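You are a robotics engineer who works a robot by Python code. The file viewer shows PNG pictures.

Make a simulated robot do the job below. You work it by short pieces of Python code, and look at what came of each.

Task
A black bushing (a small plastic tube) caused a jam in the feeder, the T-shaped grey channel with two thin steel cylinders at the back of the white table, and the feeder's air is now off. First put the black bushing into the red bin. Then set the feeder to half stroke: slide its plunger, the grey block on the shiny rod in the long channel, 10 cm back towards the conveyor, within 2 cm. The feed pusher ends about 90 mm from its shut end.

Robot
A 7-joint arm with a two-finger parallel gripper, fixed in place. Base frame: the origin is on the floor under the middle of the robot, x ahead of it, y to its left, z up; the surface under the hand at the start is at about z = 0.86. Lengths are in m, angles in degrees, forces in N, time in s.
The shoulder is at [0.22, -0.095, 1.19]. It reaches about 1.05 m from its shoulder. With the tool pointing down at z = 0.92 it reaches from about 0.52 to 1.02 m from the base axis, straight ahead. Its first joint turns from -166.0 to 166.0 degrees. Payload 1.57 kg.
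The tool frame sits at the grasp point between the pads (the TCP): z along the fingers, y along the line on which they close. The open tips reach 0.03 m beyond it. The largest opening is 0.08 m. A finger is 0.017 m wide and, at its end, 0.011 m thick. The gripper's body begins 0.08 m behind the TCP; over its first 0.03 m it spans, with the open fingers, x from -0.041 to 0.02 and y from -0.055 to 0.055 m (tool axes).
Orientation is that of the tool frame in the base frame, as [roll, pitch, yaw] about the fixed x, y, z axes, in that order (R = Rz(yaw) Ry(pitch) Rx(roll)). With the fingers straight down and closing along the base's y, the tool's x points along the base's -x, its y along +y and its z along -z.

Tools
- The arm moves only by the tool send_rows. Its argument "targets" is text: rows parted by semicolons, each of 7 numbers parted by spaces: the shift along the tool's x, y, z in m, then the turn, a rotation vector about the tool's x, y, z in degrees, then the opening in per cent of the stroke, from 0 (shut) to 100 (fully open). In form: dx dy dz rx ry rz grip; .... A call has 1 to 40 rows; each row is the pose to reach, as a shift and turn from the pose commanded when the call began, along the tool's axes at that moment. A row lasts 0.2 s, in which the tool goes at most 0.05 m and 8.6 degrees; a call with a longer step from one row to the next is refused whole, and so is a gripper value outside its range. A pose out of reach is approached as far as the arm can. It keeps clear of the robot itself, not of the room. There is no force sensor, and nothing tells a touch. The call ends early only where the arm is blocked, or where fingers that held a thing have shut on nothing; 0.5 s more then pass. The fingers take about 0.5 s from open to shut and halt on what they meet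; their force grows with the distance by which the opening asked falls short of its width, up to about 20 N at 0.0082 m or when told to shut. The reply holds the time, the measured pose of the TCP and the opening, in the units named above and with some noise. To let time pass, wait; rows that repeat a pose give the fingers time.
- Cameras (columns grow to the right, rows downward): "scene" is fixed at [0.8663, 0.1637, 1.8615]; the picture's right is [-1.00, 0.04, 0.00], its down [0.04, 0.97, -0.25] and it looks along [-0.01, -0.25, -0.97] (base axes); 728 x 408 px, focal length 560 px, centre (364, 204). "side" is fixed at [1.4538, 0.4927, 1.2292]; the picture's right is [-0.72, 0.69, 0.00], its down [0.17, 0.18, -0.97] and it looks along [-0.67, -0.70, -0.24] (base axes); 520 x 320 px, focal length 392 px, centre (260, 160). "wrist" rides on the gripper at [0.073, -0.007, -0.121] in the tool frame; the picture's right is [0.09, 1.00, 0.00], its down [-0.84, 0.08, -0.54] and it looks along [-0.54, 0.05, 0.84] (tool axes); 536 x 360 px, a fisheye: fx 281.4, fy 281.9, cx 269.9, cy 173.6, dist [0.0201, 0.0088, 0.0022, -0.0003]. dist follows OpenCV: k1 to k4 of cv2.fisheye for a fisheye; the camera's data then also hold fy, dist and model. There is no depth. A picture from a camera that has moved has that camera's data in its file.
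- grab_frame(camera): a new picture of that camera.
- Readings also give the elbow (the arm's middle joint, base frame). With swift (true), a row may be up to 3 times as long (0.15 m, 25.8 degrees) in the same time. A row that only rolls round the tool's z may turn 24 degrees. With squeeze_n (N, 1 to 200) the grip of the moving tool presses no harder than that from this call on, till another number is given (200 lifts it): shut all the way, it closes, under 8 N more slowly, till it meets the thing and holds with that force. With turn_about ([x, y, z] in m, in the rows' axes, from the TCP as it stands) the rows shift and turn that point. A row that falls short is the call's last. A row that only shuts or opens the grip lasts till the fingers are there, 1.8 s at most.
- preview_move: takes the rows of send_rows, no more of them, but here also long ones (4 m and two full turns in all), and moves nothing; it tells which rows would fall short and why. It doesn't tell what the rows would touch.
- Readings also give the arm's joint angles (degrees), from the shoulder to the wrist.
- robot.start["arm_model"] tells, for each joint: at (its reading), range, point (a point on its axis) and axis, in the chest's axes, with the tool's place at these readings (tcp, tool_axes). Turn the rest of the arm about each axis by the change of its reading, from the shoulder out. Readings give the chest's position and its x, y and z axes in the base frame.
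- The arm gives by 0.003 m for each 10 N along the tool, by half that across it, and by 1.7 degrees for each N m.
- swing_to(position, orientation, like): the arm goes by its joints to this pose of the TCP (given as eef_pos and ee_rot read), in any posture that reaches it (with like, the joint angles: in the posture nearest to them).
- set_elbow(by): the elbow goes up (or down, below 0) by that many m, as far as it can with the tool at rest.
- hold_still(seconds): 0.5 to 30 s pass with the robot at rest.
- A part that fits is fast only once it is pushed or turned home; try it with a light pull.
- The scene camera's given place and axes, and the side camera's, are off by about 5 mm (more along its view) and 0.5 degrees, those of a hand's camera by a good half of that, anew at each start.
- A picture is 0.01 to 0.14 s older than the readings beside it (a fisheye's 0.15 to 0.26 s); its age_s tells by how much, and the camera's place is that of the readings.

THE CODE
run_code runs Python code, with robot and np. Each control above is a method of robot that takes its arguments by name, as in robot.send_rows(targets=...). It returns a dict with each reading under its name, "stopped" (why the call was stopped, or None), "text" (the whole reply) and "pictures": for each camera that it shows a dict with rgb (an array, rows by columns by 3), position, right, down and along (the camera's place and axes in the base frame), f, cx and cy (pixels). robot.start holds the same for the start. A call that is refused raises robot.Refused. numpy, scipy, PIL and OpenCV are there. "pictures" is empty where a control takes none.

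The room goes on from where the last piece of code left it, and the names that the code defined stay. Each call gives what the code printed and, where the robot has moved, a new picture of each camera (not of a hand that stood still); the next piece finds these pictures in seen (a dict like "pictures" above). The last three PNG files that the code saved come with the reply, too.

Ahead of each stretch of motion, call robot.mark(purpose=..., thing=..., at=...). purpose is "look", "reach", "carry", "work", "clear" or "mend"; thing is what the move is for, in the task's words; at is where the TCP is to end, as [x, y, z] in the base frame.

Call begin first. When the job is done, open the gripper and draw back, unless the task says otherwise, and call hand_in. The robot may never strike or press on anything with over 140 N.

Request:
begin()

```text
The code runs in /workdir/runs/start0.
time: 0.0
eef_pos: [0.5653, -0.1631, 1.2225]
ee_rot: [180.0, 0.0, 180.0]
width: 0.08
joint angles: [9.8, -4.5, -1.2, 127.9, -18.2, 66.4, -29.1]
elbow: [0.2253, -0.0966, 1.6288]
chest position: [0.2215, -0.0008, 1.189]
chest axes: [[1.0, 0.0, -0.0008], [0.0, 1.0, 0.0006], [0.0008, -0.0006, 1.0]]
at 0 s; pictures: scene, wrist, side
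```

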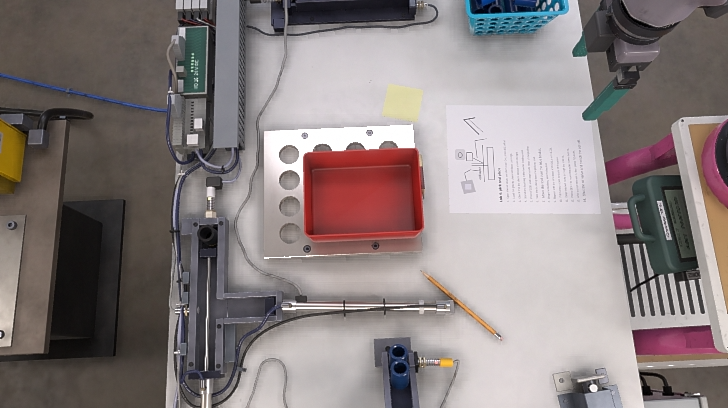

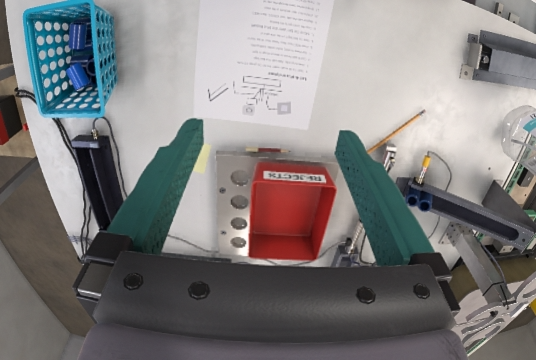

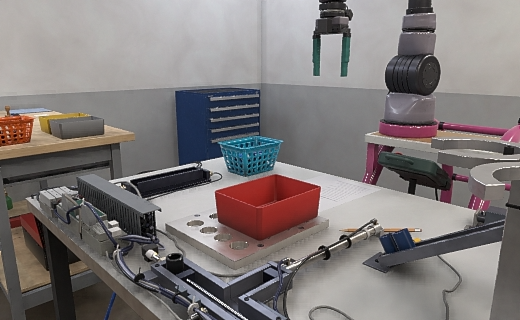

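```python
from PIL import Image
import cv2
print(robot.start.keys())
for k,v in robot.start['pictures'].items():
    print(k,{a:b for a,b in v.items() if a!='rgb'})
print(robot.start['arm_model'])
def crop(p,box,s,name):
    im=Image.fromarray(p['rgb'] if isinstance(p,dict) else p).crop(box); im=im.resize((im.width*s,im.height*s),Image.BICUBIC); im.save(name)
P=robot.start['pictures']
crop(P['scene'],(150,160,330,408),5,'a.png')
crop(P['side'],(110,220,330,320),6,'b.png')
crop(P['scene'],(0,0,728,408),2,'c.png')
```

```text
dict_keys(['stopped', 'text', 'time', 'eef_pos', 'ee_rot', 'width', 'joint angles', 'elbow', 'chest position', 'chest axes', 'pictures', 'arm_model'])
scene {'position': array([0.8663, 0.1637, 1.8615]), 'right': array([-0.9992,  0.0402,  0.    ]), 'down': array([ 0.0389,  0.9663, -0.2545]), 'along': array([-0.0102, -0.2543, -0.9671]), 'f': 560.5, 'cx': 364.0, 'cy': 204.0, 'age_s': 0.086}
wrist {'position': array([ 0.4919, -0.1704,  1.3441]), 'right': array([-9.140e-02,  9.958e-01, -6.000e-04]), 'down': array([0.8364, 0.0771, 0.5427]), 'along': array([ 0.5404,  0.0491, -0.84  ]), 'f': 281.4, 'cx': 269.9, 'cy': 173.6, 'fy': 281.9, 'dist': array([ 0.0201,  0.0088,  0.0022, -0.0003]), 'model': 'fisheye', 'age_s': 0.241}
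side {'position': array([1.4538, 0.4927, 1.2292]), 'right': array([-0.7248,  0.689 ,  0.    ]), 'down': array([ 0.1685,  0.1772, -0.9696]), 'along': array([-0.668 , -0.7028, -0.2445]), 'f': 392.0, 'cx': 260.0, 'cy': 160.0, 'age_s': 0.087}
{'at': [9.77, -4.51, -1.23, 127.9, -18.24, 66.39, -29.06], 'range': [[-164.0, 164.0], [-84.0, 118.0], [-147.0, 147.0], [2.0, 147.0], [-164.0, 164.0], [-164.0, 164.0], [-172.0, 172.0]], 'point': [[-0.0008, -0.0943, -0.1493], [-0.0009, -0.0942, 0.0007], [-0.0111, -0.0924, 0.1307], [0.0047, -0.0959, 0.4372], [0.1278, -0.1198, 0.4033], [0.3427, -0.1614, 0.2592], [0.3428, -0.1614, 0.1892]], 'axis': [[0.0008, -0.0006, -1.0], [0.1698, 0.9855, -0.0005], [-0.0783, 0.014, 0.9968], [0.1908, 0.9816, 0.0012], [0.8202, -0.1588, -0.5496], [0.421, 0.7566, -0.5003], [0.001, -0.0007, -1.0]], 'slides': [False, False, False, False, False, False, False], 'tcp': [0.3429, -0.1615, 0.0342], 'tool_axes': [[-1.0, -0.0001, -0.001], [-0.0001, 1.0, -0.0007], [0.001, -0.0007, -1.0]]}
at 0 s; pictures: a.png, b.png, c.png
```

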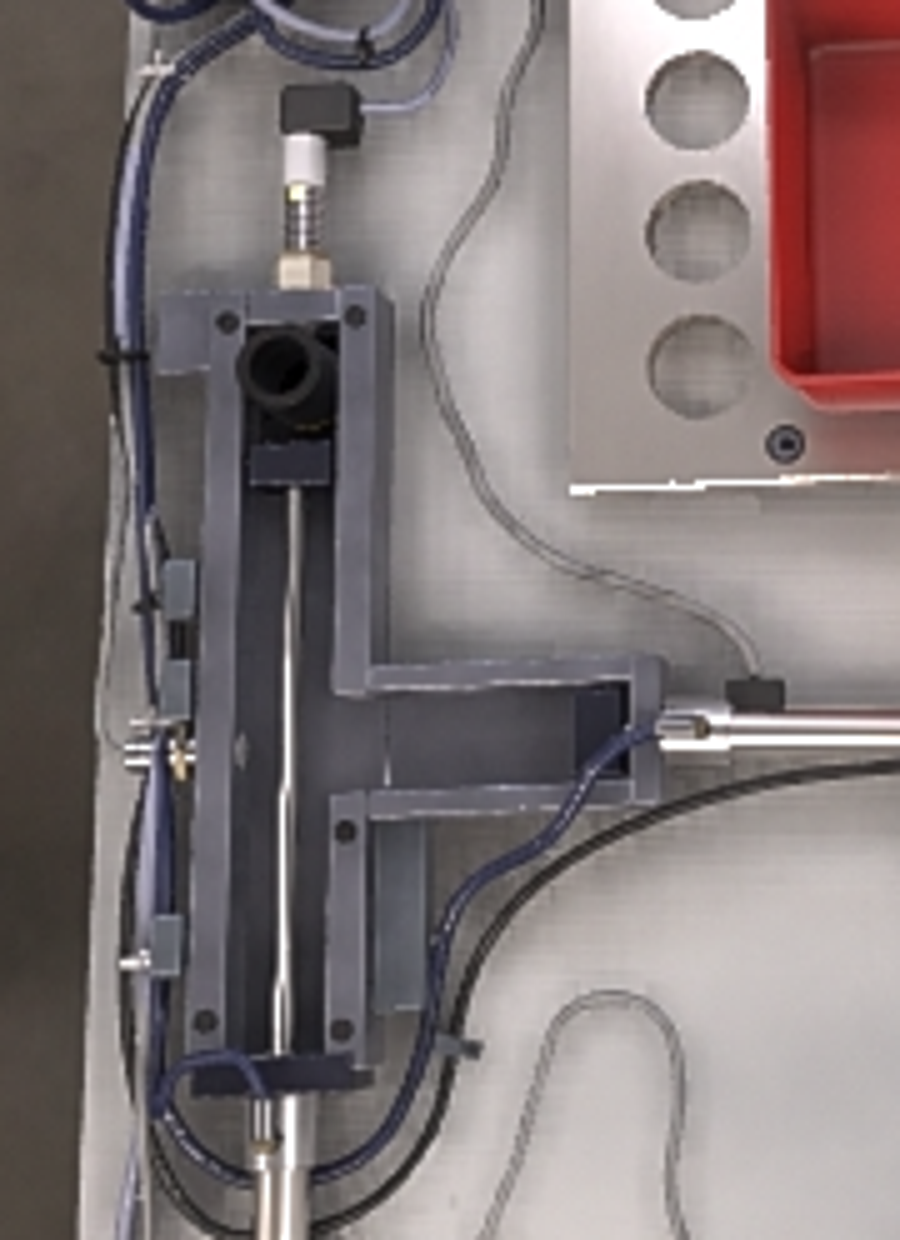

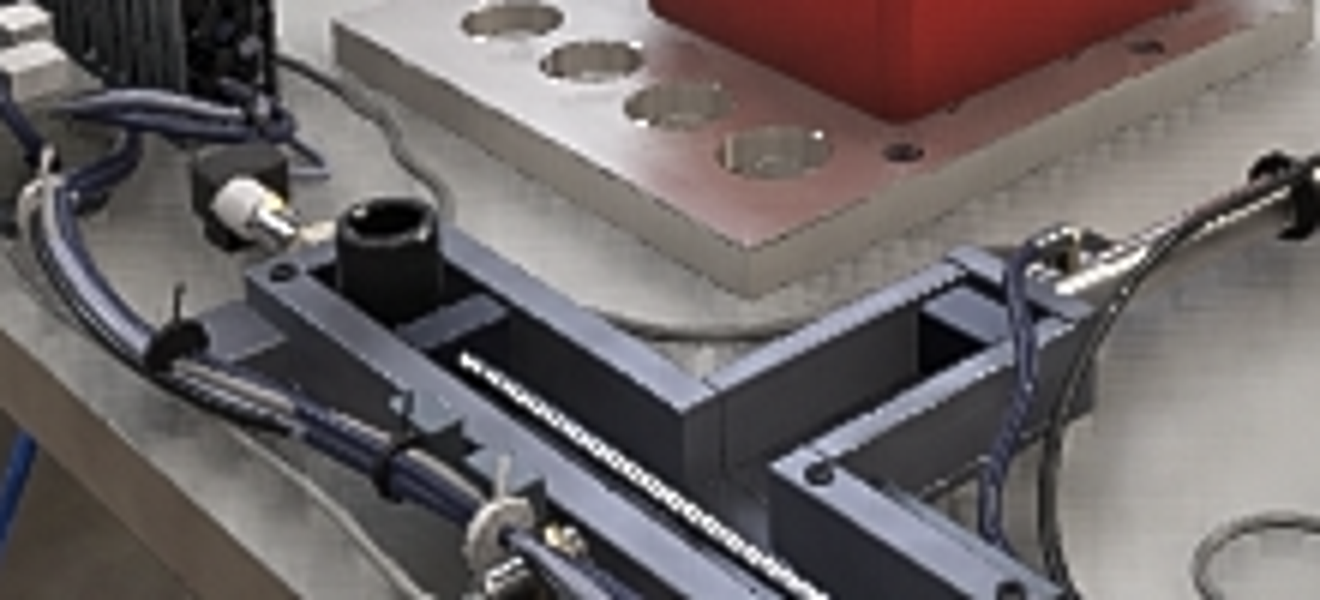

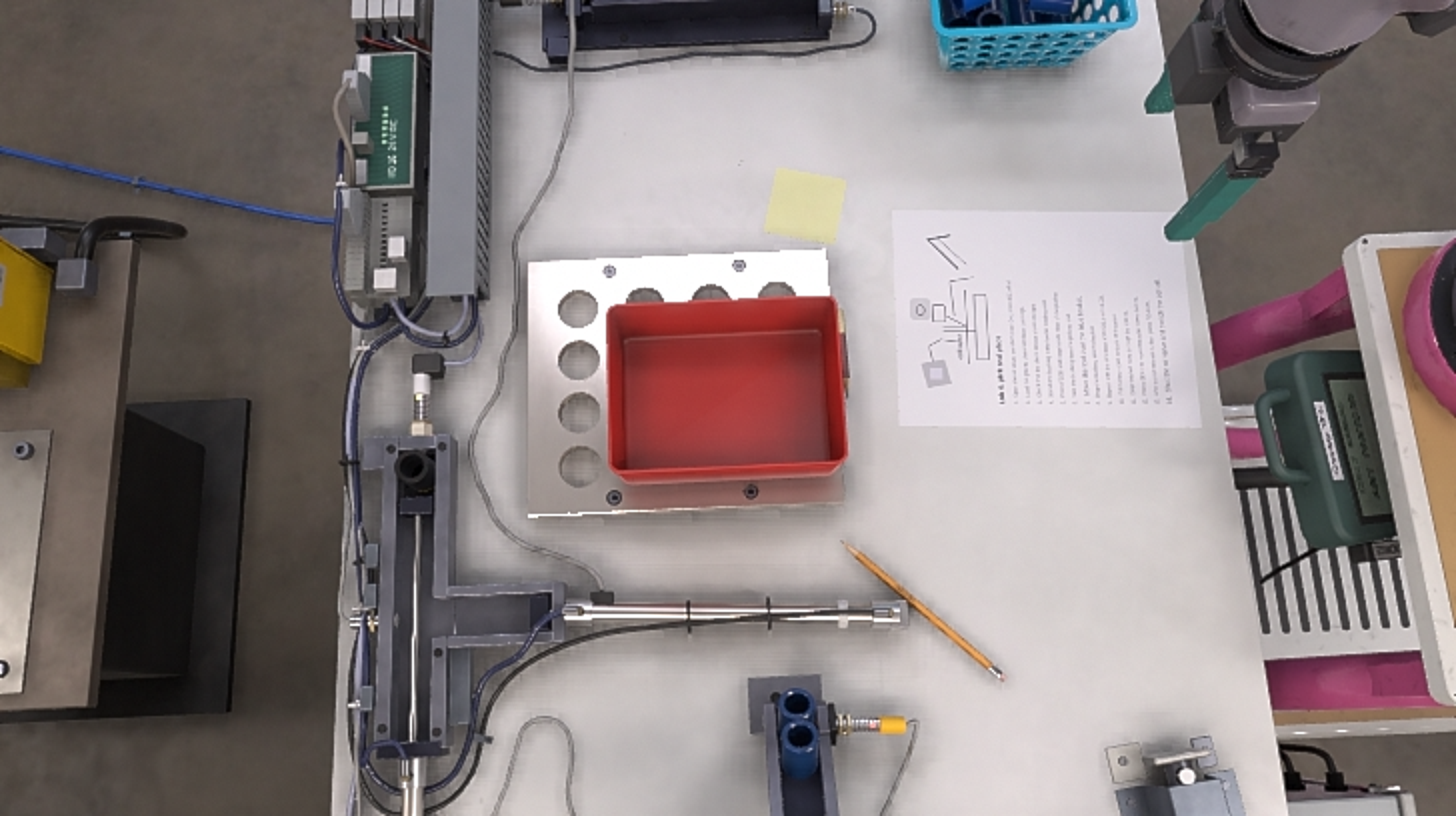

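```python
def avg(cam,n=8):
    ps=[robot.grab_frame(camera=cam)['pictures'][cam] for _ in range(n)]
    p=dict(ps[-1]); p['rgb']=np.mean([q['rgb'].astype(float) for q in ps],0).round().astype(np.uint8); return p
S0=avg('scene'); D0=avg('side'); W0=avg('wrist',4)
def ray(p,u,v):
    if p.get('model')=='fisheye':
        K=np.array([[p['f'],0,p['cx']],[0,p['fy'],p['cy']],[0,0,1]])
        x,y=cv2.fisheye.undistortPoints(np.array([[[u,v]]],float),K,np.array(p['dist']))[0,0]
    else:
        x=(u-p['cx'])/p['f']; y=(v-p['cy'])/p['f']
    d=p['along']+x*p['right']+y*p['down']; return np.array(p['position']),d/np.linalg.norm(d)
def tri(*obs):
    A=np.zeros((3,3));b=np.zeros(3);R=[]
    for p,u,v in obs:
        o,d=ray(p,u,v);M=np.eye(3)-np.outer(d,d);A+=M;b+=M@o;R.append((o,M))
    X=np.linalg.solve(A,b); return X.round(4),[round(np.linalg.norm(M@(X-o)),4) for o,M in R]
def onz(p,u,v,z):
    o,d=ray(p,u,v); return (o+d*(z-o[2])/d[2]).round(4)
def proj(p,X):
    d=np.array(X)-p['position']; c=np.array([d@p['right'],d@p['down'],d@p['along']])
    if p.get('model')=='fisheye':
        r=np.hypot(c[0],c[1]); th=np.arctan2(r,c[2]); k=p['dist']; t=th*(1+k[0]*th**2+k[1]*th**4+k[2]*th**6+k[3]*th**8)
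        return np.array([p['cx']+p['f']*t*c[0]/r,p['cy']+p['fy']*t*c[1]/r])
    return np.array([p['cx']+p['f']*c[0]/c[2],p['cy']+p['f']*c[1]/c[2]])
def gam(p,g=0.6): return (255*(p['rgb']/255.)**g).astype(np.uint8)
crop(gam(S0),(175,205,245,275),14,'a.png')
crop(gam(D0),(140,240,240,305),12,'b.png')
crop(gam(S0),(165,270,305,408),8,'c.png')
```

```text
at 0 s; pictures: a.png, b.png, c.png
```

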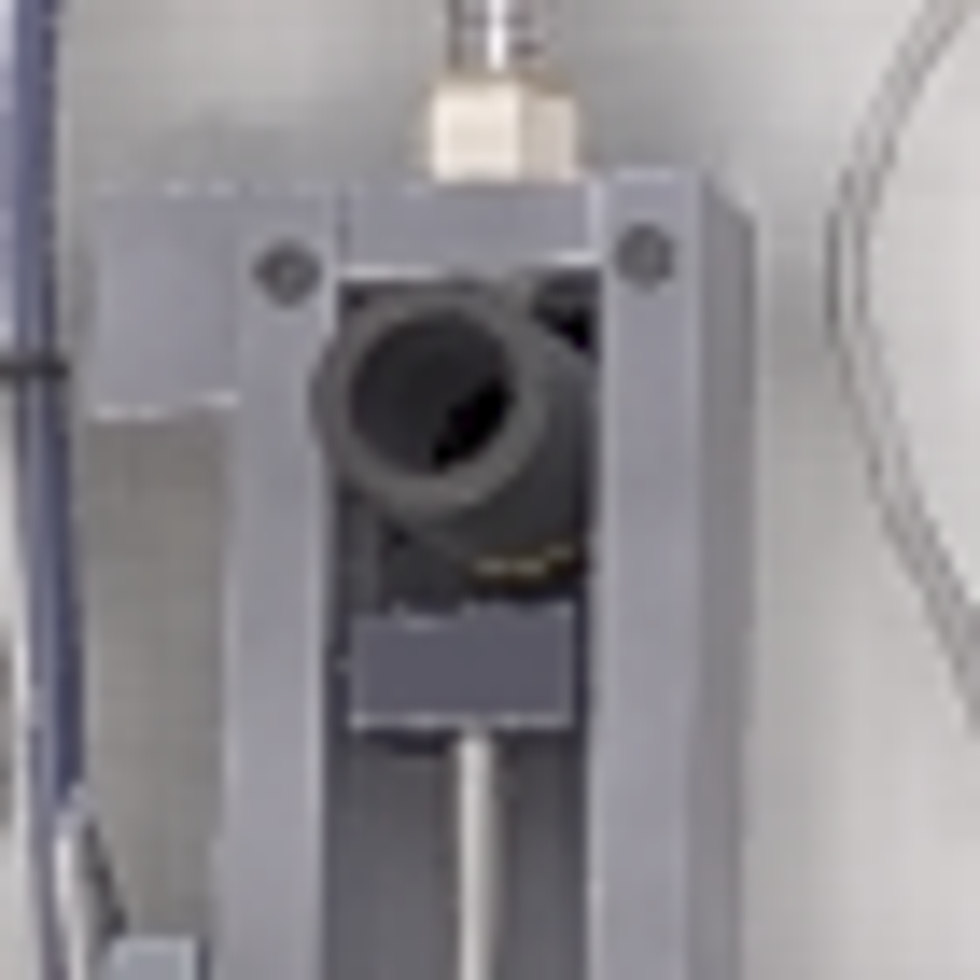

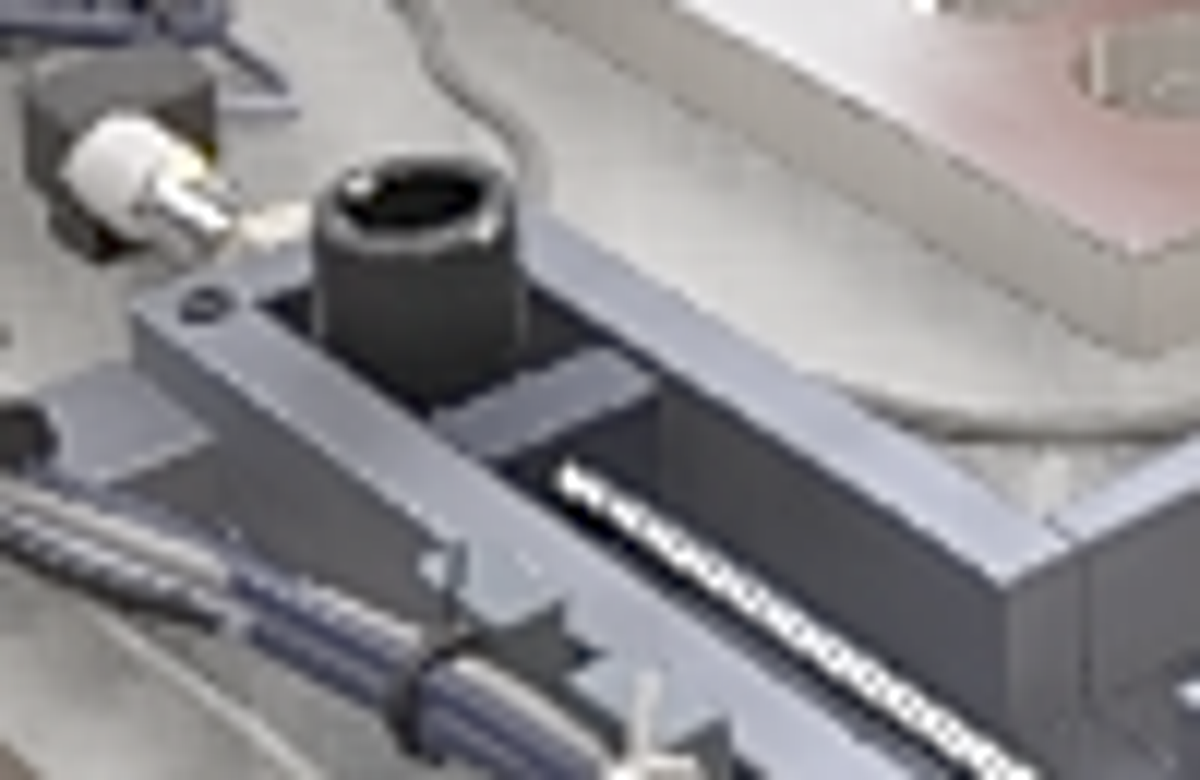

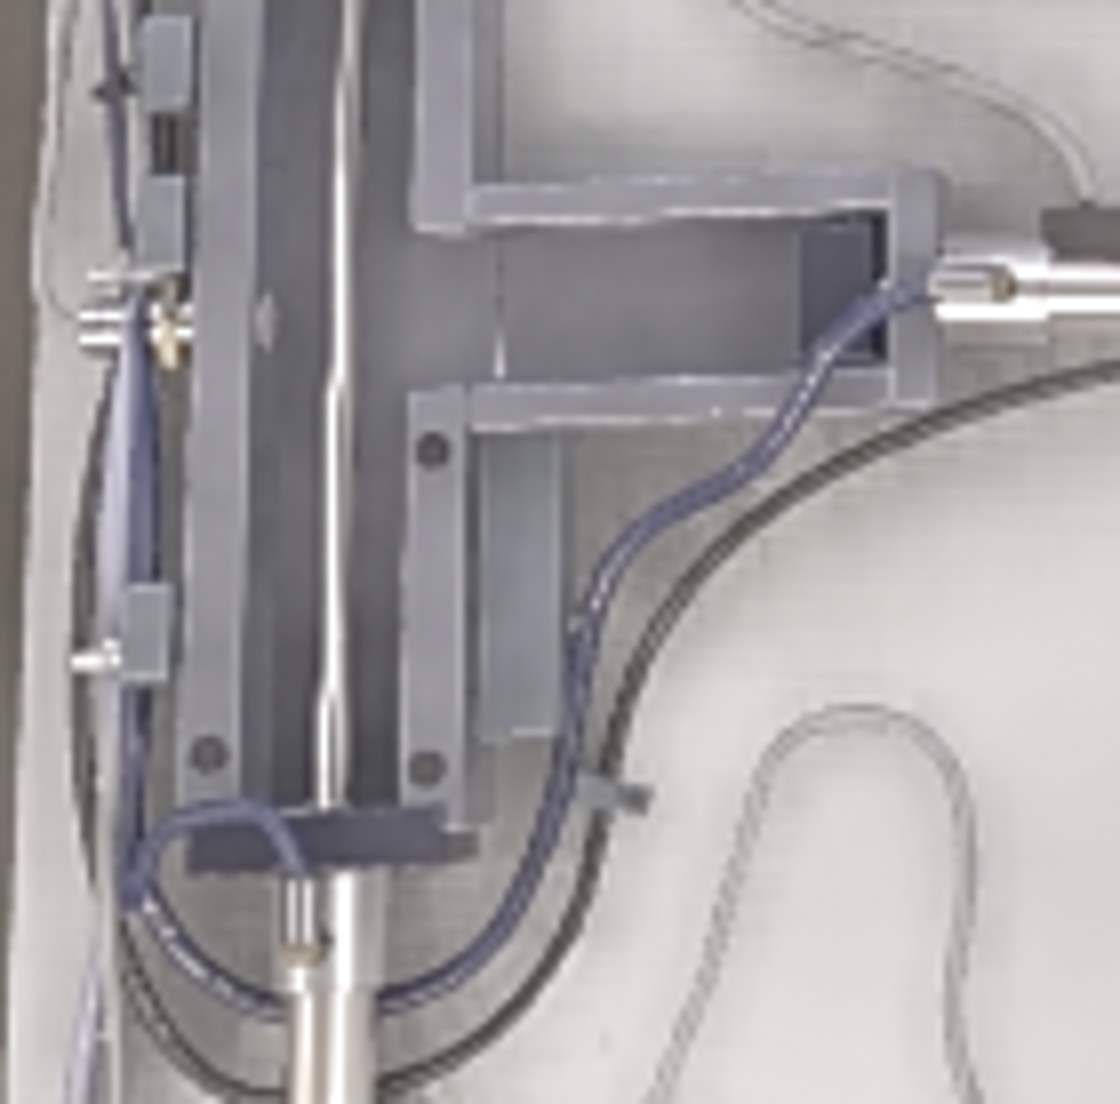

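```python
sa=lambda x,y:(S0,175+x/14,205+y/14)
sc=lambda x,y:(S0,165+x/8,270+y/8)
db=lambda x,y:(D0,140+x/12,240+y/12)
db6=lambda x,y:(D0,110+x/6,220+y/6)
print('bush top',tri(sa(430,392),db(414,200)))
print('screw far',tri(sa(287,272),db(205,303)))
print('plunger corner (near robot, rod side)',tri(sa(575,724),db(660,378)))
print('plunger corner (near robot, bush side)',tri(sa(575,604),db(607,343)))
print('T corner',tri(sc(414,230),db(1005,587)))
print('T corner2',tri(sc(411,392),db6(772,463)))
print('screw T',tri(sc(432,450),db6(821,472)))
print('screw end',tri(sc(427,768),db6(1010,592)))
print('plate corner',tri((S0,264,258),db6(750,247)))
print('plate screw',tri((S0,307,248.7),db6(903,152)))
print('plate screw2',tri((S0,375.5,245.7),db6(1146,46)))
print('plate corner2',tri((S0,264,131),db6(333,20)))
print('bin corner',tri((S0,305.5,235.5),(D0,258,207)))
print('bin corner',tri((S0,423,231),(D0,320,187)))
print('bin corner',tri((S0,304.5,153),(D0,215.5,191)))
print('bin corner',tri((S0,418,149),(D0,274,174.5)))
crop(gam(D0,0.8),(200,160,340,260),8,'a.png')
crop(gam(D0,0.8),(290,0,380,90),8,'b.png')
crop(gam(S0,0.8),(550,0,728,140),6,'c.png')
```

```text
bush top (array([ 1.1367, -0.0493,  0.9031]), [np.float64(0.0032), np.float64(0.0032)])
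screw far (array([ 1.1599, -0.0691,  0.8877]), [np.float64(0.0033), np.float64(0.0033)])
plunger corner (near robot, rod side) (array([ 1.1222, -0.0101,  0.8855]), [np.float64(0.0034), np.float64(0.0034)])
plunger corner (near robot, bush side) (array([ 1.1221, -0.0249,  0.885 ]), [np.float64(0.0025), np.float64(0.0025)])
T corner (array([1.119 , 0.0632, 0.8849]), [np.float64(0.0033), np.float64(0.0033)])
T corner2 (array([1.1181, 0.0976, 0.8866]), [np.float64(0.0031), np.float64(0.0031)])
screw T (array([1.1129, 0.1101, 0.8877]), [np.float64(0.003), np.float64(0.003)])
screw end (array([1.1124, 0.1747, 0.8876]), [np.float64(0.0034), np.float64(0.0034)])
plate corner (array([ 1.0391, -0.0058,  0.8753]), [np.float64(0.0028), np.float64(0.0028)])
plate screw (array([ 0.9623, -0.0193,  0.8757]), [np.float64(0.0026), np.float64(0.0026)])
plate screw2 (array([ 0.8399, -0.0197,  0.8759]), [np.float64(0.0024), np.float64(0.0024)])
plate corner2 (array([ 1.0406, -0.2476,  0.8742]), [np.float64(0.0025), np.float64(0.0025)])
bin corner (array([ 0.9582, -0.0286,  0.9522]), [np.float64(0.0041), np.float64(0.0041)])
bin corner (array([ 0.7629, -0.0292,  0.9494]), [np.float64(0.004), np.float64(0.004)])
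bin corner (array([ 0.9564, -0.1718,  0.9502]), [np.float64(0.0013), np.float64(0.0013)])
bin corner (array([ 0.7625, -0.1754,  0.9477]), [np.float64(0.0052), np.float64(0.0052)])
at 0 s; pictures: a.png, b.png, c.png
```

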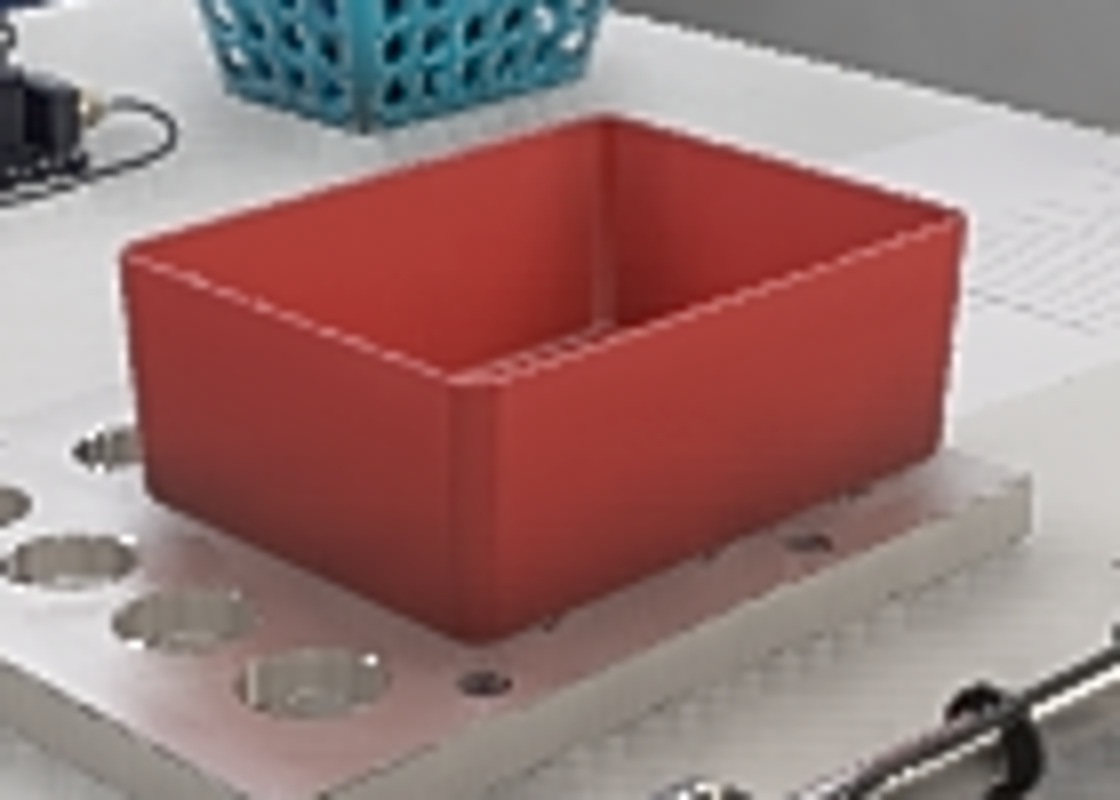

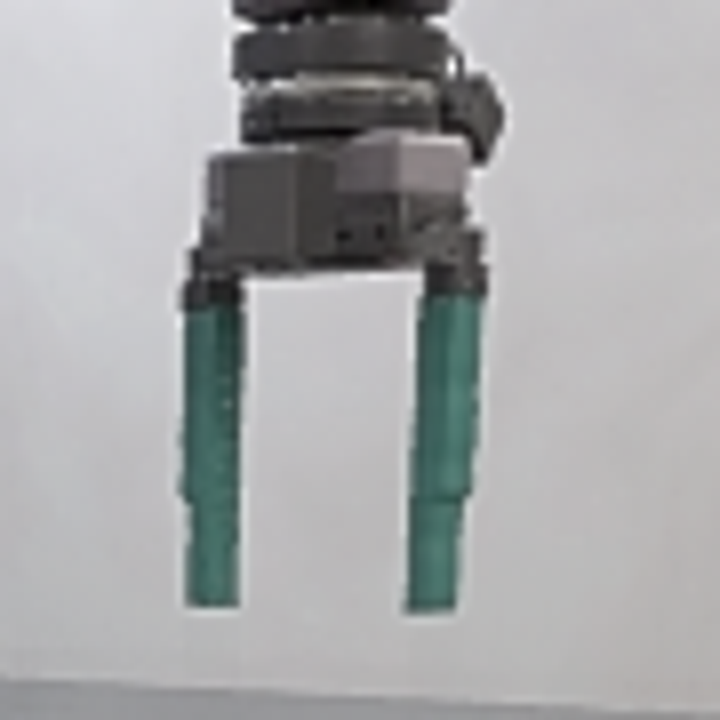

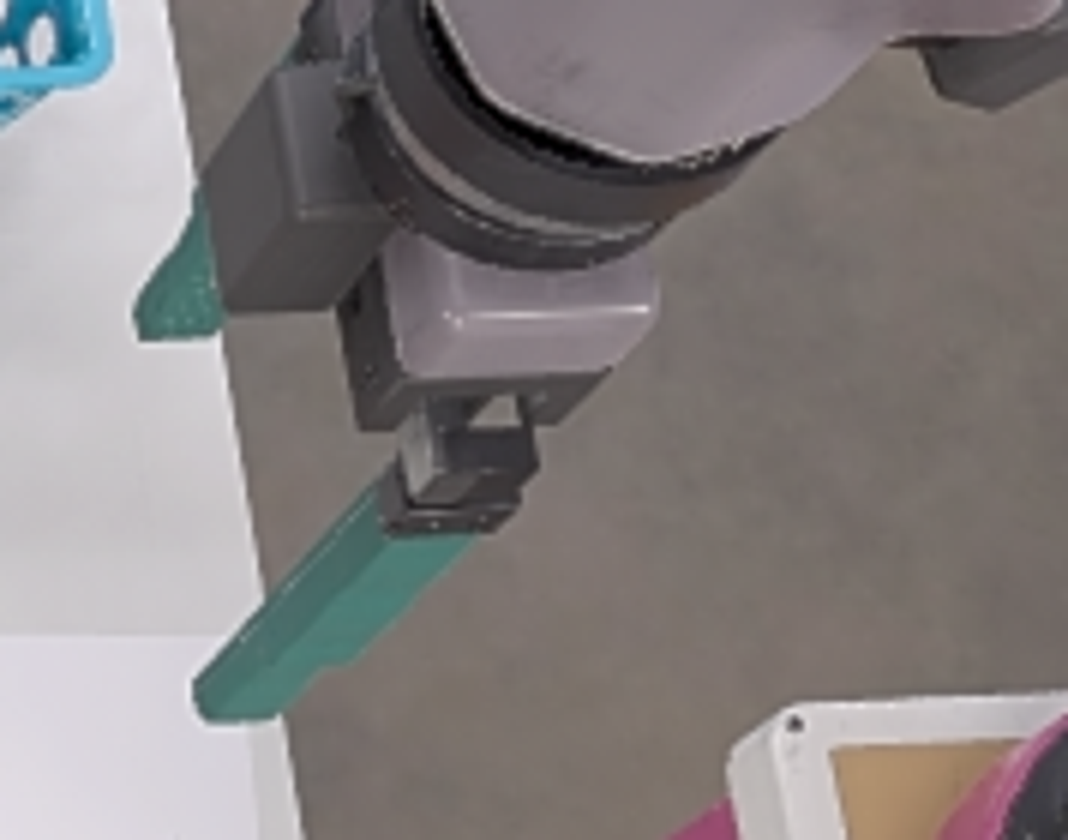

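```python
from scipy.spatial.transform import Rotation as Rot, Slerp
zw=0.888
for n,a in dict(screwNear=sa(645,255),screwFar=sa(287,272),endNear=sc(427,768),endFar=sc(208,754),inFar=sa(337,280),inNear=sa(603,266),plA=sa(352,614),plB=sa(575,604),plC=sa(352,728),plD=sa(575,724),chEnd=sc(330,812)).items(): print(n,onz(*a,zw))
print('bush dia',onz(*sa(312,395),0.904),onz(*sa(548,392),0.904),onz(*sa(430,508),0.904))
for s in (-1,1):
    X=np.array([0.5653,-0.1631+s*0.0455,1.1925]); print((proj(S0,X)-[550,0])*6,(proj(D0,X)-[290,0])*8,proj(W0,X))
def Rt(t,yaw=0):
    t=np.radians(t); z=np.array([np.sin(t),0,-np.cos(t)]); y=np.array([0,1.,0]); x=np.cross(y,z)
    return Rot.from_euler('z',yaw,degrees=True).as_matrix()@np.column_stack([x,y,z])
cmd={'p':np.array(robot.start['eef_pos']),'R':Rot.from_euler('xyz',robot.start['ee_rot'],degrees=True).as_matrix(),'g':100}
def rows(poses):
    out=[]
    for p,R,g in poses:
        d=cmd['R'].T@(np.array(p)-cmd['p']); r=Rot.from_matrix(cmd['R'].T@R).as_rotvec(degrees=True)
        out.append(' '.join(f'{v:.5f}' for v in [*d,*r])+f' {g:.1f}')
    return '; '.join(out)
for t in (26,28,30,33):
    R=Rt(t); tip=np.array([1.139,-0.049,0.895])
    ps=[tip+[-0.03,0,0.07],tip,tip+[0,0,0.05],tip+[0,0,-0.02],tip+[0,0.115,-0.02],tip+[0,0.115,0.03]]
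    r=robot.preview_move(targets=rows([(p-0.03*R[:,2],R,60) for p in ps])); print(t,r['text'])
```

```text
screwNear [ 1.1116 -0.0672  0.888 ]
screwFar [ 1.157  -0.0668  0.888 ]
endNear [1.1101 0.1773 0.888 ]
endFar [1.1559 0.1727 0.888 ]
inFar [ 1.1507 -0.0655  0.888 ]
inNear [ 1.1169 -0.066   0.888 ]
plA [ 1.1473 -0.0223  0.888 ]
plB [ 1.1193 -0.0225  0.888 ]
plC [ 1.1468 -0.0079  0.888 ]
plD [ 1.1189 -0.0073  0.888 ]
chEnd [1.1301 0.1853 0.888 ]
bush dia [ 1.1486 -0.0472  0.904 ] [ 1.1192 -0.0464  0.904 ] [ 1.1335 -0.0322  0.904 ]
[174.55262204 315.43378975] [220.33487858 597.47209307] [195.92138425 134.05883206]
[232.98929373 696.11048883] [439.51511852 604.17911694] [344.26199381 146.35272269]
26 every row is in reach
28 every row is in reach
30 every row is in reach
33 every row is in reach
at 0 s; pictures: scene, wrist, side
```

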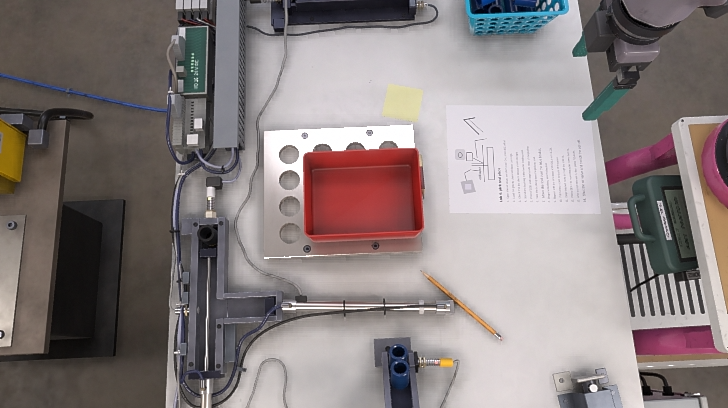

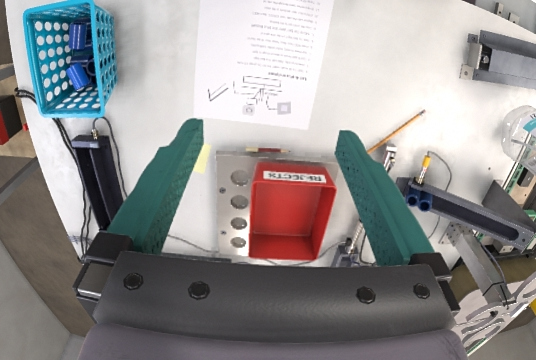

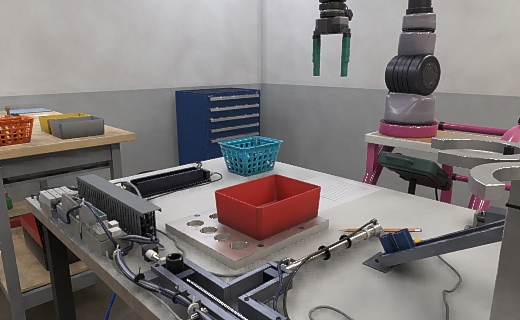

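```python
for t in (18,21,23,25):
    R=Rt(t); tip=np.array([1.139,-0.049,0.895])
    ps=[tip+[-0.03,0,0.07],tip,tip+[0,0,0.05],tip+[0,0,-0.02],tip+[0,0.115,-0.02],tip+[0,0.115,0.03]]
    r=robot.preview_move(targets=rows([(p-0.03*R[:,2],R,60) for p in ps])); print(t,r['text'])
crop(gam(W0,0.8),(130,100,410,280),5,'a.png')
```

```text
18 would fall short: row 2, 3, 4, 5, 6 (row 2: the arm is stretched; short by 0.037 m and 0.0 degrees; no clear posture reaches the last pose from here; it does with the tool turned by [0.0, -30.0, 0.0] degrees about the base axes)
21 would fall short: row 2, 3, 4, 5, 6 (row 2: the arm is stretched; short by 0.006 m and 0.0 degrees; no clear posture reaches the last pose from here; it does with the tool turned by [0.0, -30.0, 0.0] degrees about the base axes)
23 would fall short: row 5, 6 (row 5: the arm is stretched; short by 0.096 m and 0.0 degrees; no clear posture reaches the last pose from here; it does with the tool turned by [20.0, -21.0, 8.0] degrees about the base axes)
25 would fall short: row 5 (row 5: the arm is stretched; short by 0.027 m and 0.0 degrees; no clear posture reaches the last pose from here; it does with the tool turned by [19.0, -21.0, 9.0] degrees about the base axes)
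at 0 s; pictures: scene, wrist, side, a.png
```

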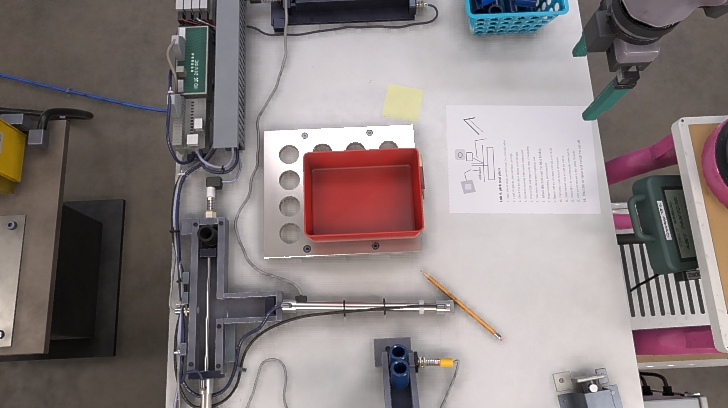

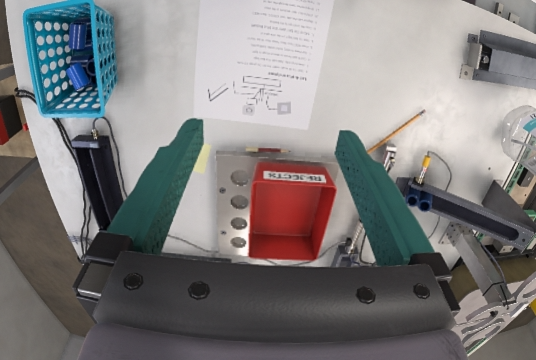

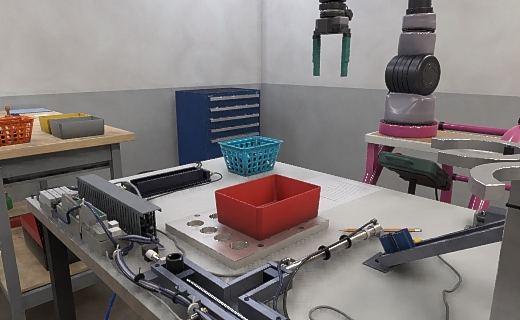

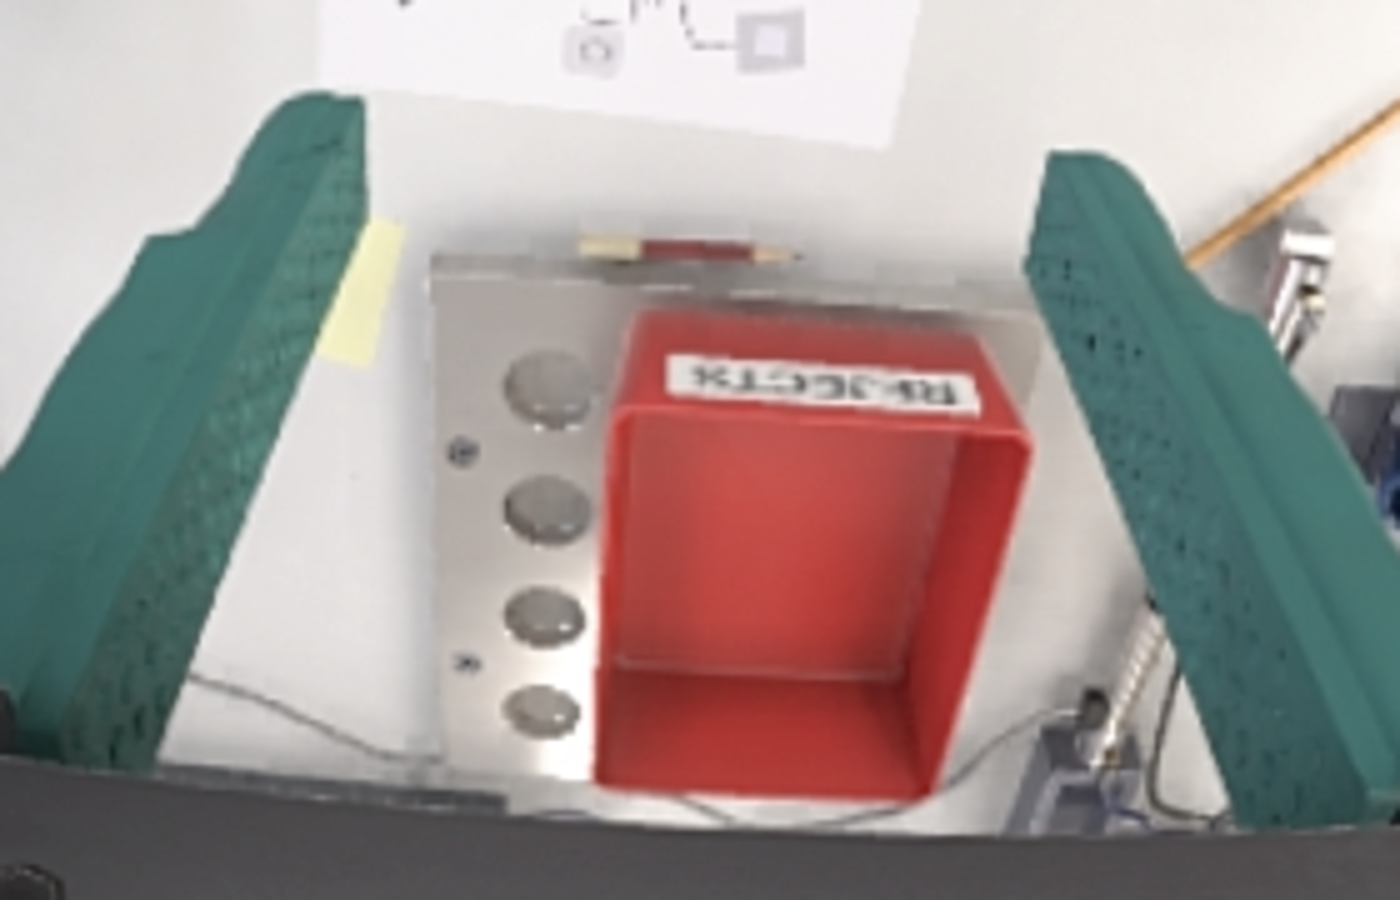

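```python
def ease(n):
    s=np.arange(1,n+1)/n; return 0.5*s+0.5*(s*s*(3-2*s))
def bez(P,s):
    P=[np.array(p,float) for p in P]
    while len(P)>1: P=[(1-s)*a+s*b for a,b in zip(P[:-1],P[1:])]
    return P[0]
def path(ctrl,R1,g1,n,p0=None,R0=None,g0=None):
    p0=cmd['p'] if p0 is None else p0; R0=cmd['R'] if R0 is None else R0; g0=cmd['g'] if g0 is None else g0
    ts=np.linspace(0,1,400); pts=np.array([bez([p0]+list(ctrl),t) for t in ts]); L=np.r_[0,np.cumsum(np.linalg.norm(np.diff(pts,axis=0),axis=1))]
    sl=Slerp([0,1],Rot.from_matrix([R0,R1]))
    return [(bez([p0]+list(ctrl),np.interp(s*L[-1],L,ts)),sl(min(s,1)).as_matrix(),g0+(g1-g0)*s) for s in ease(n)]
def go(poses,**k):
    global last
    last=robot.send_rows(targets=rows(poses),**k)
    cmd['p'],cmd['R'],cmd['g']=np.array(poses[-1][0]),poses[-1][1],poses[-1][2]
    print(last['text']); print('stopped',last['stopped'],'cmd',cmd['p'].round(4)); return last
R27=Rt(27)
tcp=lambda tip,R:np.array(tip)-0.03*R[:,2]
t1=tcp([1.095,-0.049,0.955],R27)
ps=path([[0.92,-0.06,1.14],t1],R27,60,18)
print(robot.preview_move(targets=rows(ps))['text'])
robot.mark(purpose='reach',thing='black bushing',at=tcp([1.138,-0.049,0.894],R27).round(4).tolist())
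go(ps)
S1=avg('scene'); D1=avg('side'); W1=avg('wrist')
crop(gam(W1),(170,40,400,200),6,'a.png')
crop(gam(D1),(130,170,260,305),8,'b.png')
crop(gam(S1),(175,170,305,280),8,'c.png')
```

```text
every row is in reach
time: 4.8
eef_pos: [1.0794, -0.0493, 0.9815]
ee_rot: [-179.7, 27.0, 179.9]
width: 0.049
joint angles: [-3.5, 63.4, 0.1, 57.9, -13.3, 36.9, -3.0]
elbow: [0.6279, -0.0701, 1.3452]
joints allow a turn about the tool's z of: [210.0, -190.0]
chest position: [0.2206, -0.0012, 1.1894]
chest axes: [[1.0, 0.0, -0.0012], [0.0, 1.0, 0.0004], [0.0012, -0.0004, 1.0]]
stopped None cmd [ 1.0814 -0.049   0.9817]
at 5 s; pictures: scene, wrist, side, a.png, b.png, c.png
```

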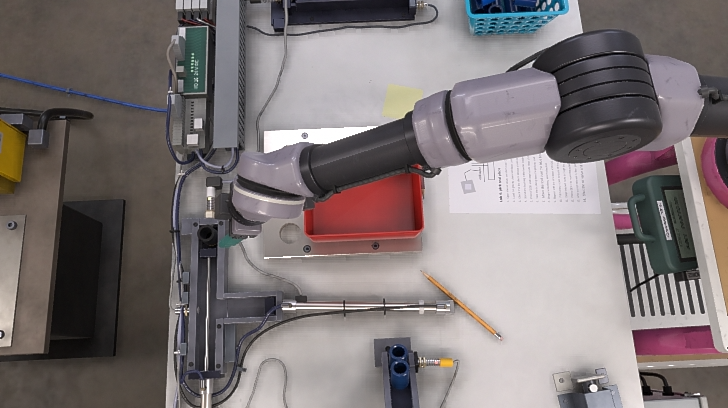

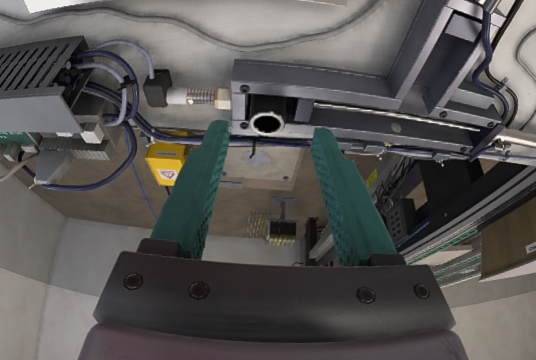

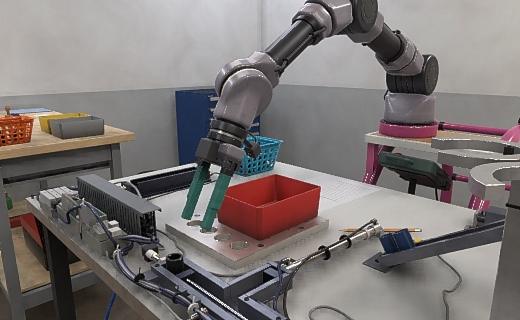

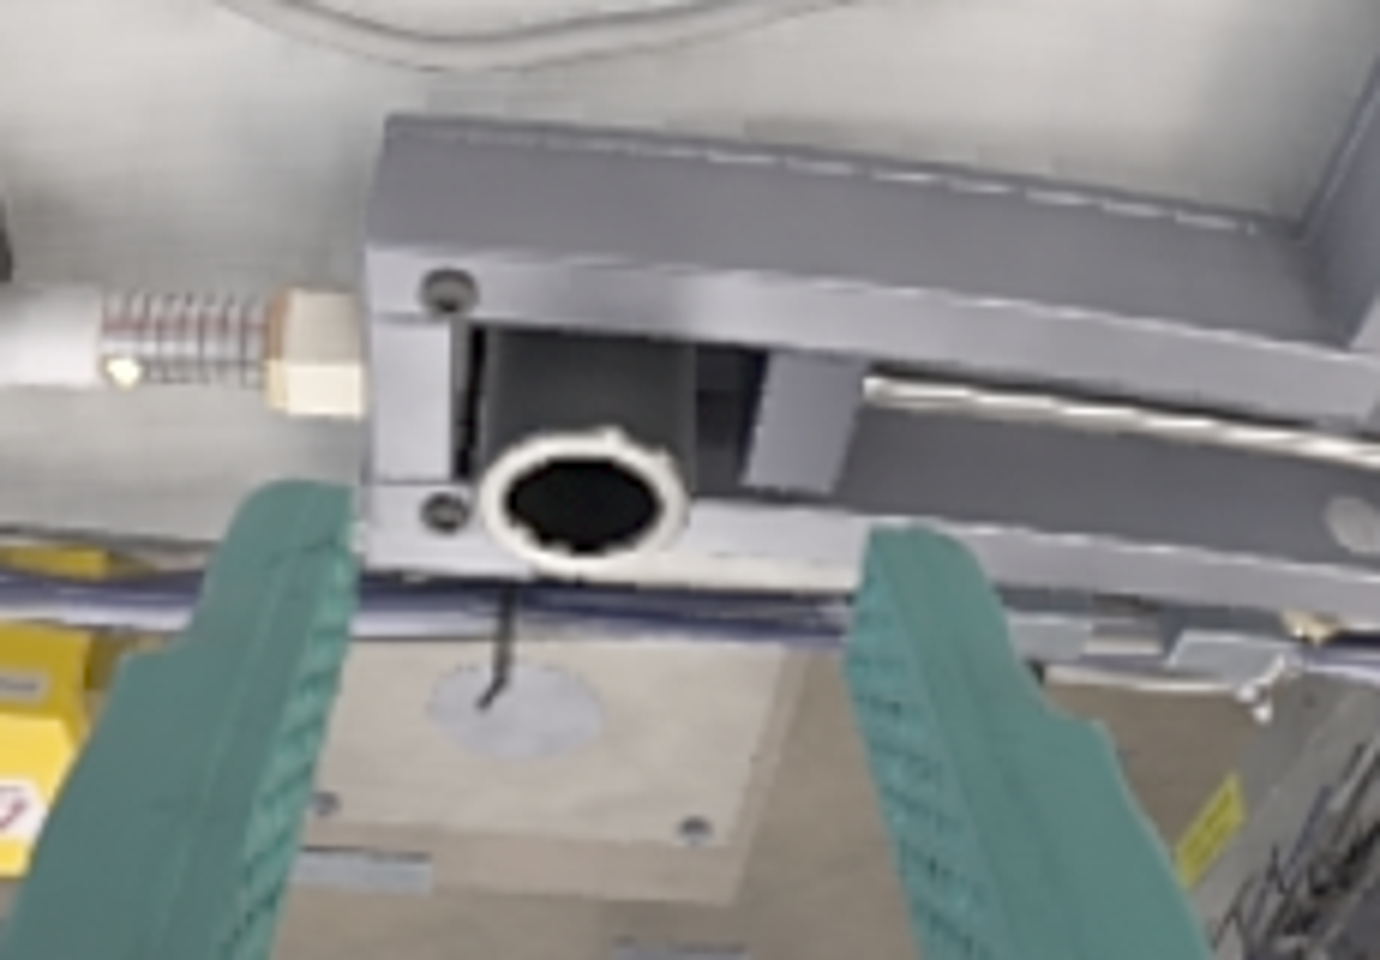

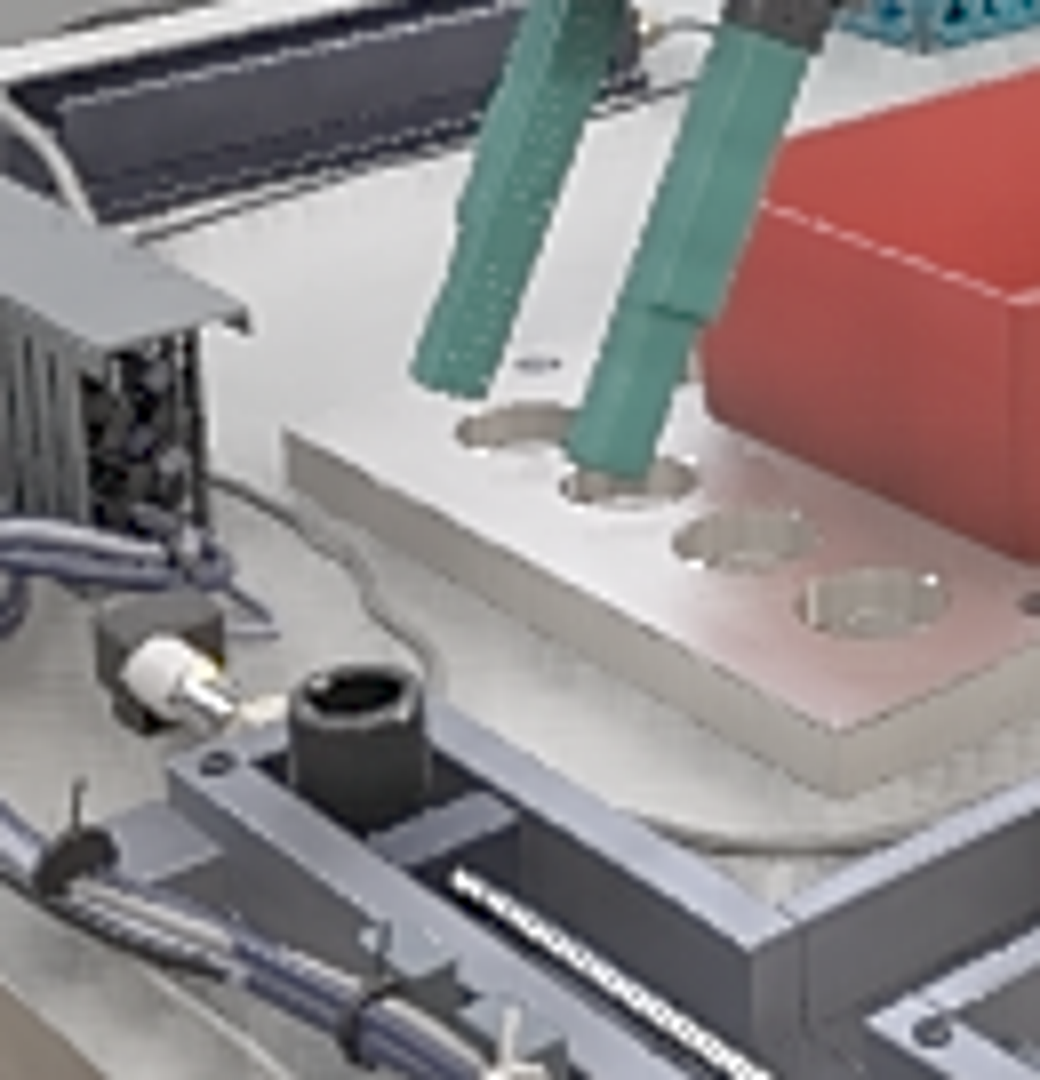

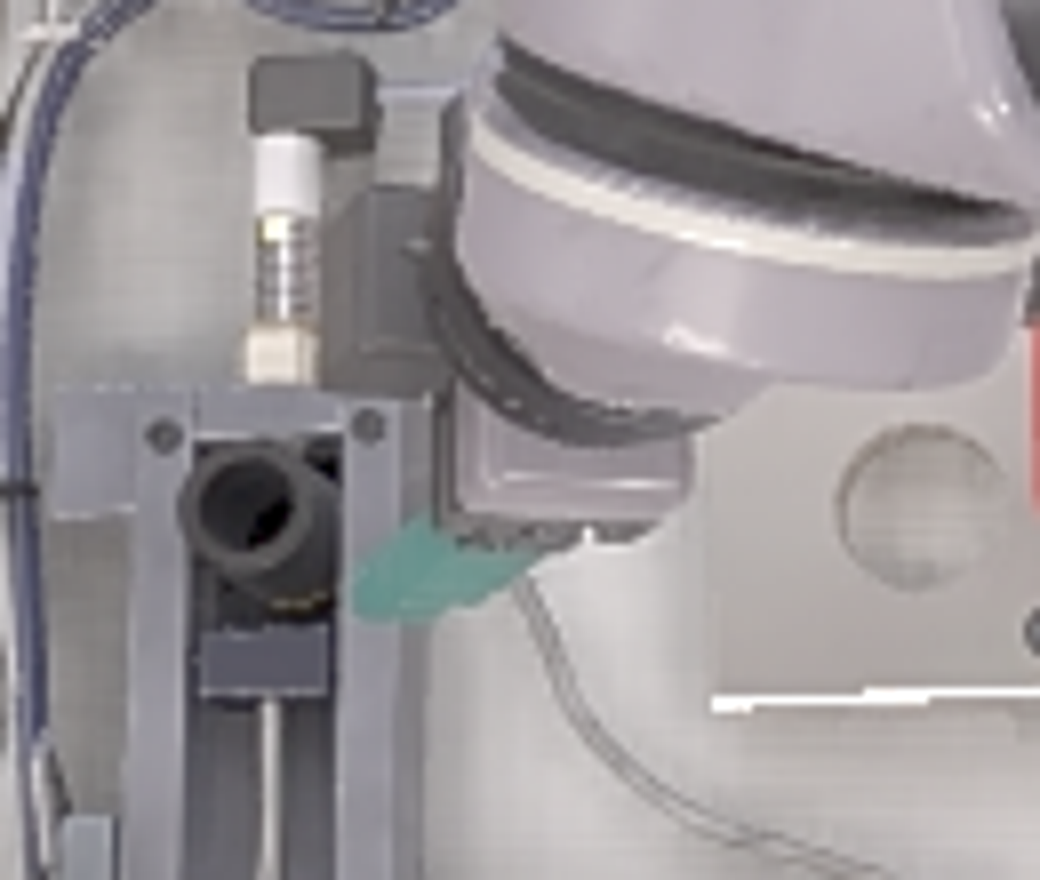

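```python
from PIL import ImageDraw
def state(n=6):
    rs=[robot.grab_frame(camera='side') for _ in range(n)]
    if 'eef_pos' not in rs[0]: rs=[last]
    return np.mean([r['eef_pos'] for r in rs],0),Rot.from_euler('xyz',[r['ee_rot'] for r in rs],degrees=True).mean().as_matrix(),np.mean([r['width'] for r in rs])
st1=state(); print(st1); print({k:v for k,v in W1.items() if k!='rgb'})
def fing(st,a=0.0085,th=0.011):
    p,R,w=st; L=[]
    for s in (-1,1):
        c=[p+R@np.array([x,s*(w/2+y),0.03]) for x,y in ((a,0),(a,th),(-a,th),(-a,0))]
        L+=[(c[i],c[(i+1)%4]) for i in range(4)]+[(q,q-0.02*R[:,2]) for q in c]
    return L
def over(p,box,s,name,lines,g=0.6):
    im=Image.fromarray(gam(p,g)).crop(box); im=im.resize((im.width*s,im.height*s),Image.BICUBIC); d=ImageDraw.Draw(im)
    for a,b in lines: d.line([tuple((proj(p,q)-box[:2])*s) for q in (a,b)],fill=(255,0,0))
    im.save(name)
over(W1,(190,80,360,180),8,'a.png',fing(st1)); over(D1,(165,195,230,245),16,'b.png',fing(st1)); over(S1,(200,215,255,260),16,'c.png',fing(st1))
wa=lambda x,y:(W1,170+x/6,40+y/6)
print('bush',tri(sa(430,392),wa(583,503)),tri(db(414,200),wa(583,503)))
print('screw far',tri(sa(287,272),wa(446,512)),tri(db(205,303),wa(446,512)))
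print('screw near',tri(sa(645,255),wa(449,290)))
print('pl',tri(sa(352,614),wa(745,486)),tri(sa(352,728),wa(831,491)))
```

```text
(array([ 1.0794, -0.0493,  0.9815]), array([[-0.89100517,  0.00412238,  0.45397445],
       [ 0.0015551 ,  0.99998062, -0.00602831],
       [-0.4539905 , -0.00466528, -0.89099431]]), np.float64(0.049))
{'position': array([ 0.957 , -0.0559,  1.056 ]), 'right': array([-0.0788,  0.9959, -0.0448]), 'down': array([0.4991, 0.0783, 0.863 ]), 'along': array([ 0.8629,  0.0457, -0.5032]), 'f': 281.4, 'cx': 269.9, 'cy': 173.6, 'fy': 281.9, 'dist': array([ 0.0201,  0.0088,  0.0022, -0.0003]), 'model': 'fisheye', 'age_s': 0.238}
bush (array([ 1.1345, -0.0489,  0.9045]), [np.float64(0.0021), np.float64(0.0021)]) (array([ 1.1382, -0.0513,  0.9033]), [np.float64(0.0009), np.float64(0.0009)])
screw far (array([ 1.1572, -0.0689,  0.8894]), [np.float64(0.0024), np.float64(0.0024)]) (array([ 1.1613, -0.0718,  0.8877]), [np.float64(0.0007), np.float64(0.0007)])
screw near (array([ 1.1122, -0.0693,  0.888 ]), [np.float64(0.0021), np.float64(0.0021)])
pl (array([ 1.1487, -0.0245,  0.8861]), [np.float64(0.0019), np.float64(0.0019)]) (array([ 1.149 , -0.0106,  0.8847]), [np.float64(0.0024), np.float64(0.0024)])
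at 5 s; pictures: a.png, b.png, c.png
```

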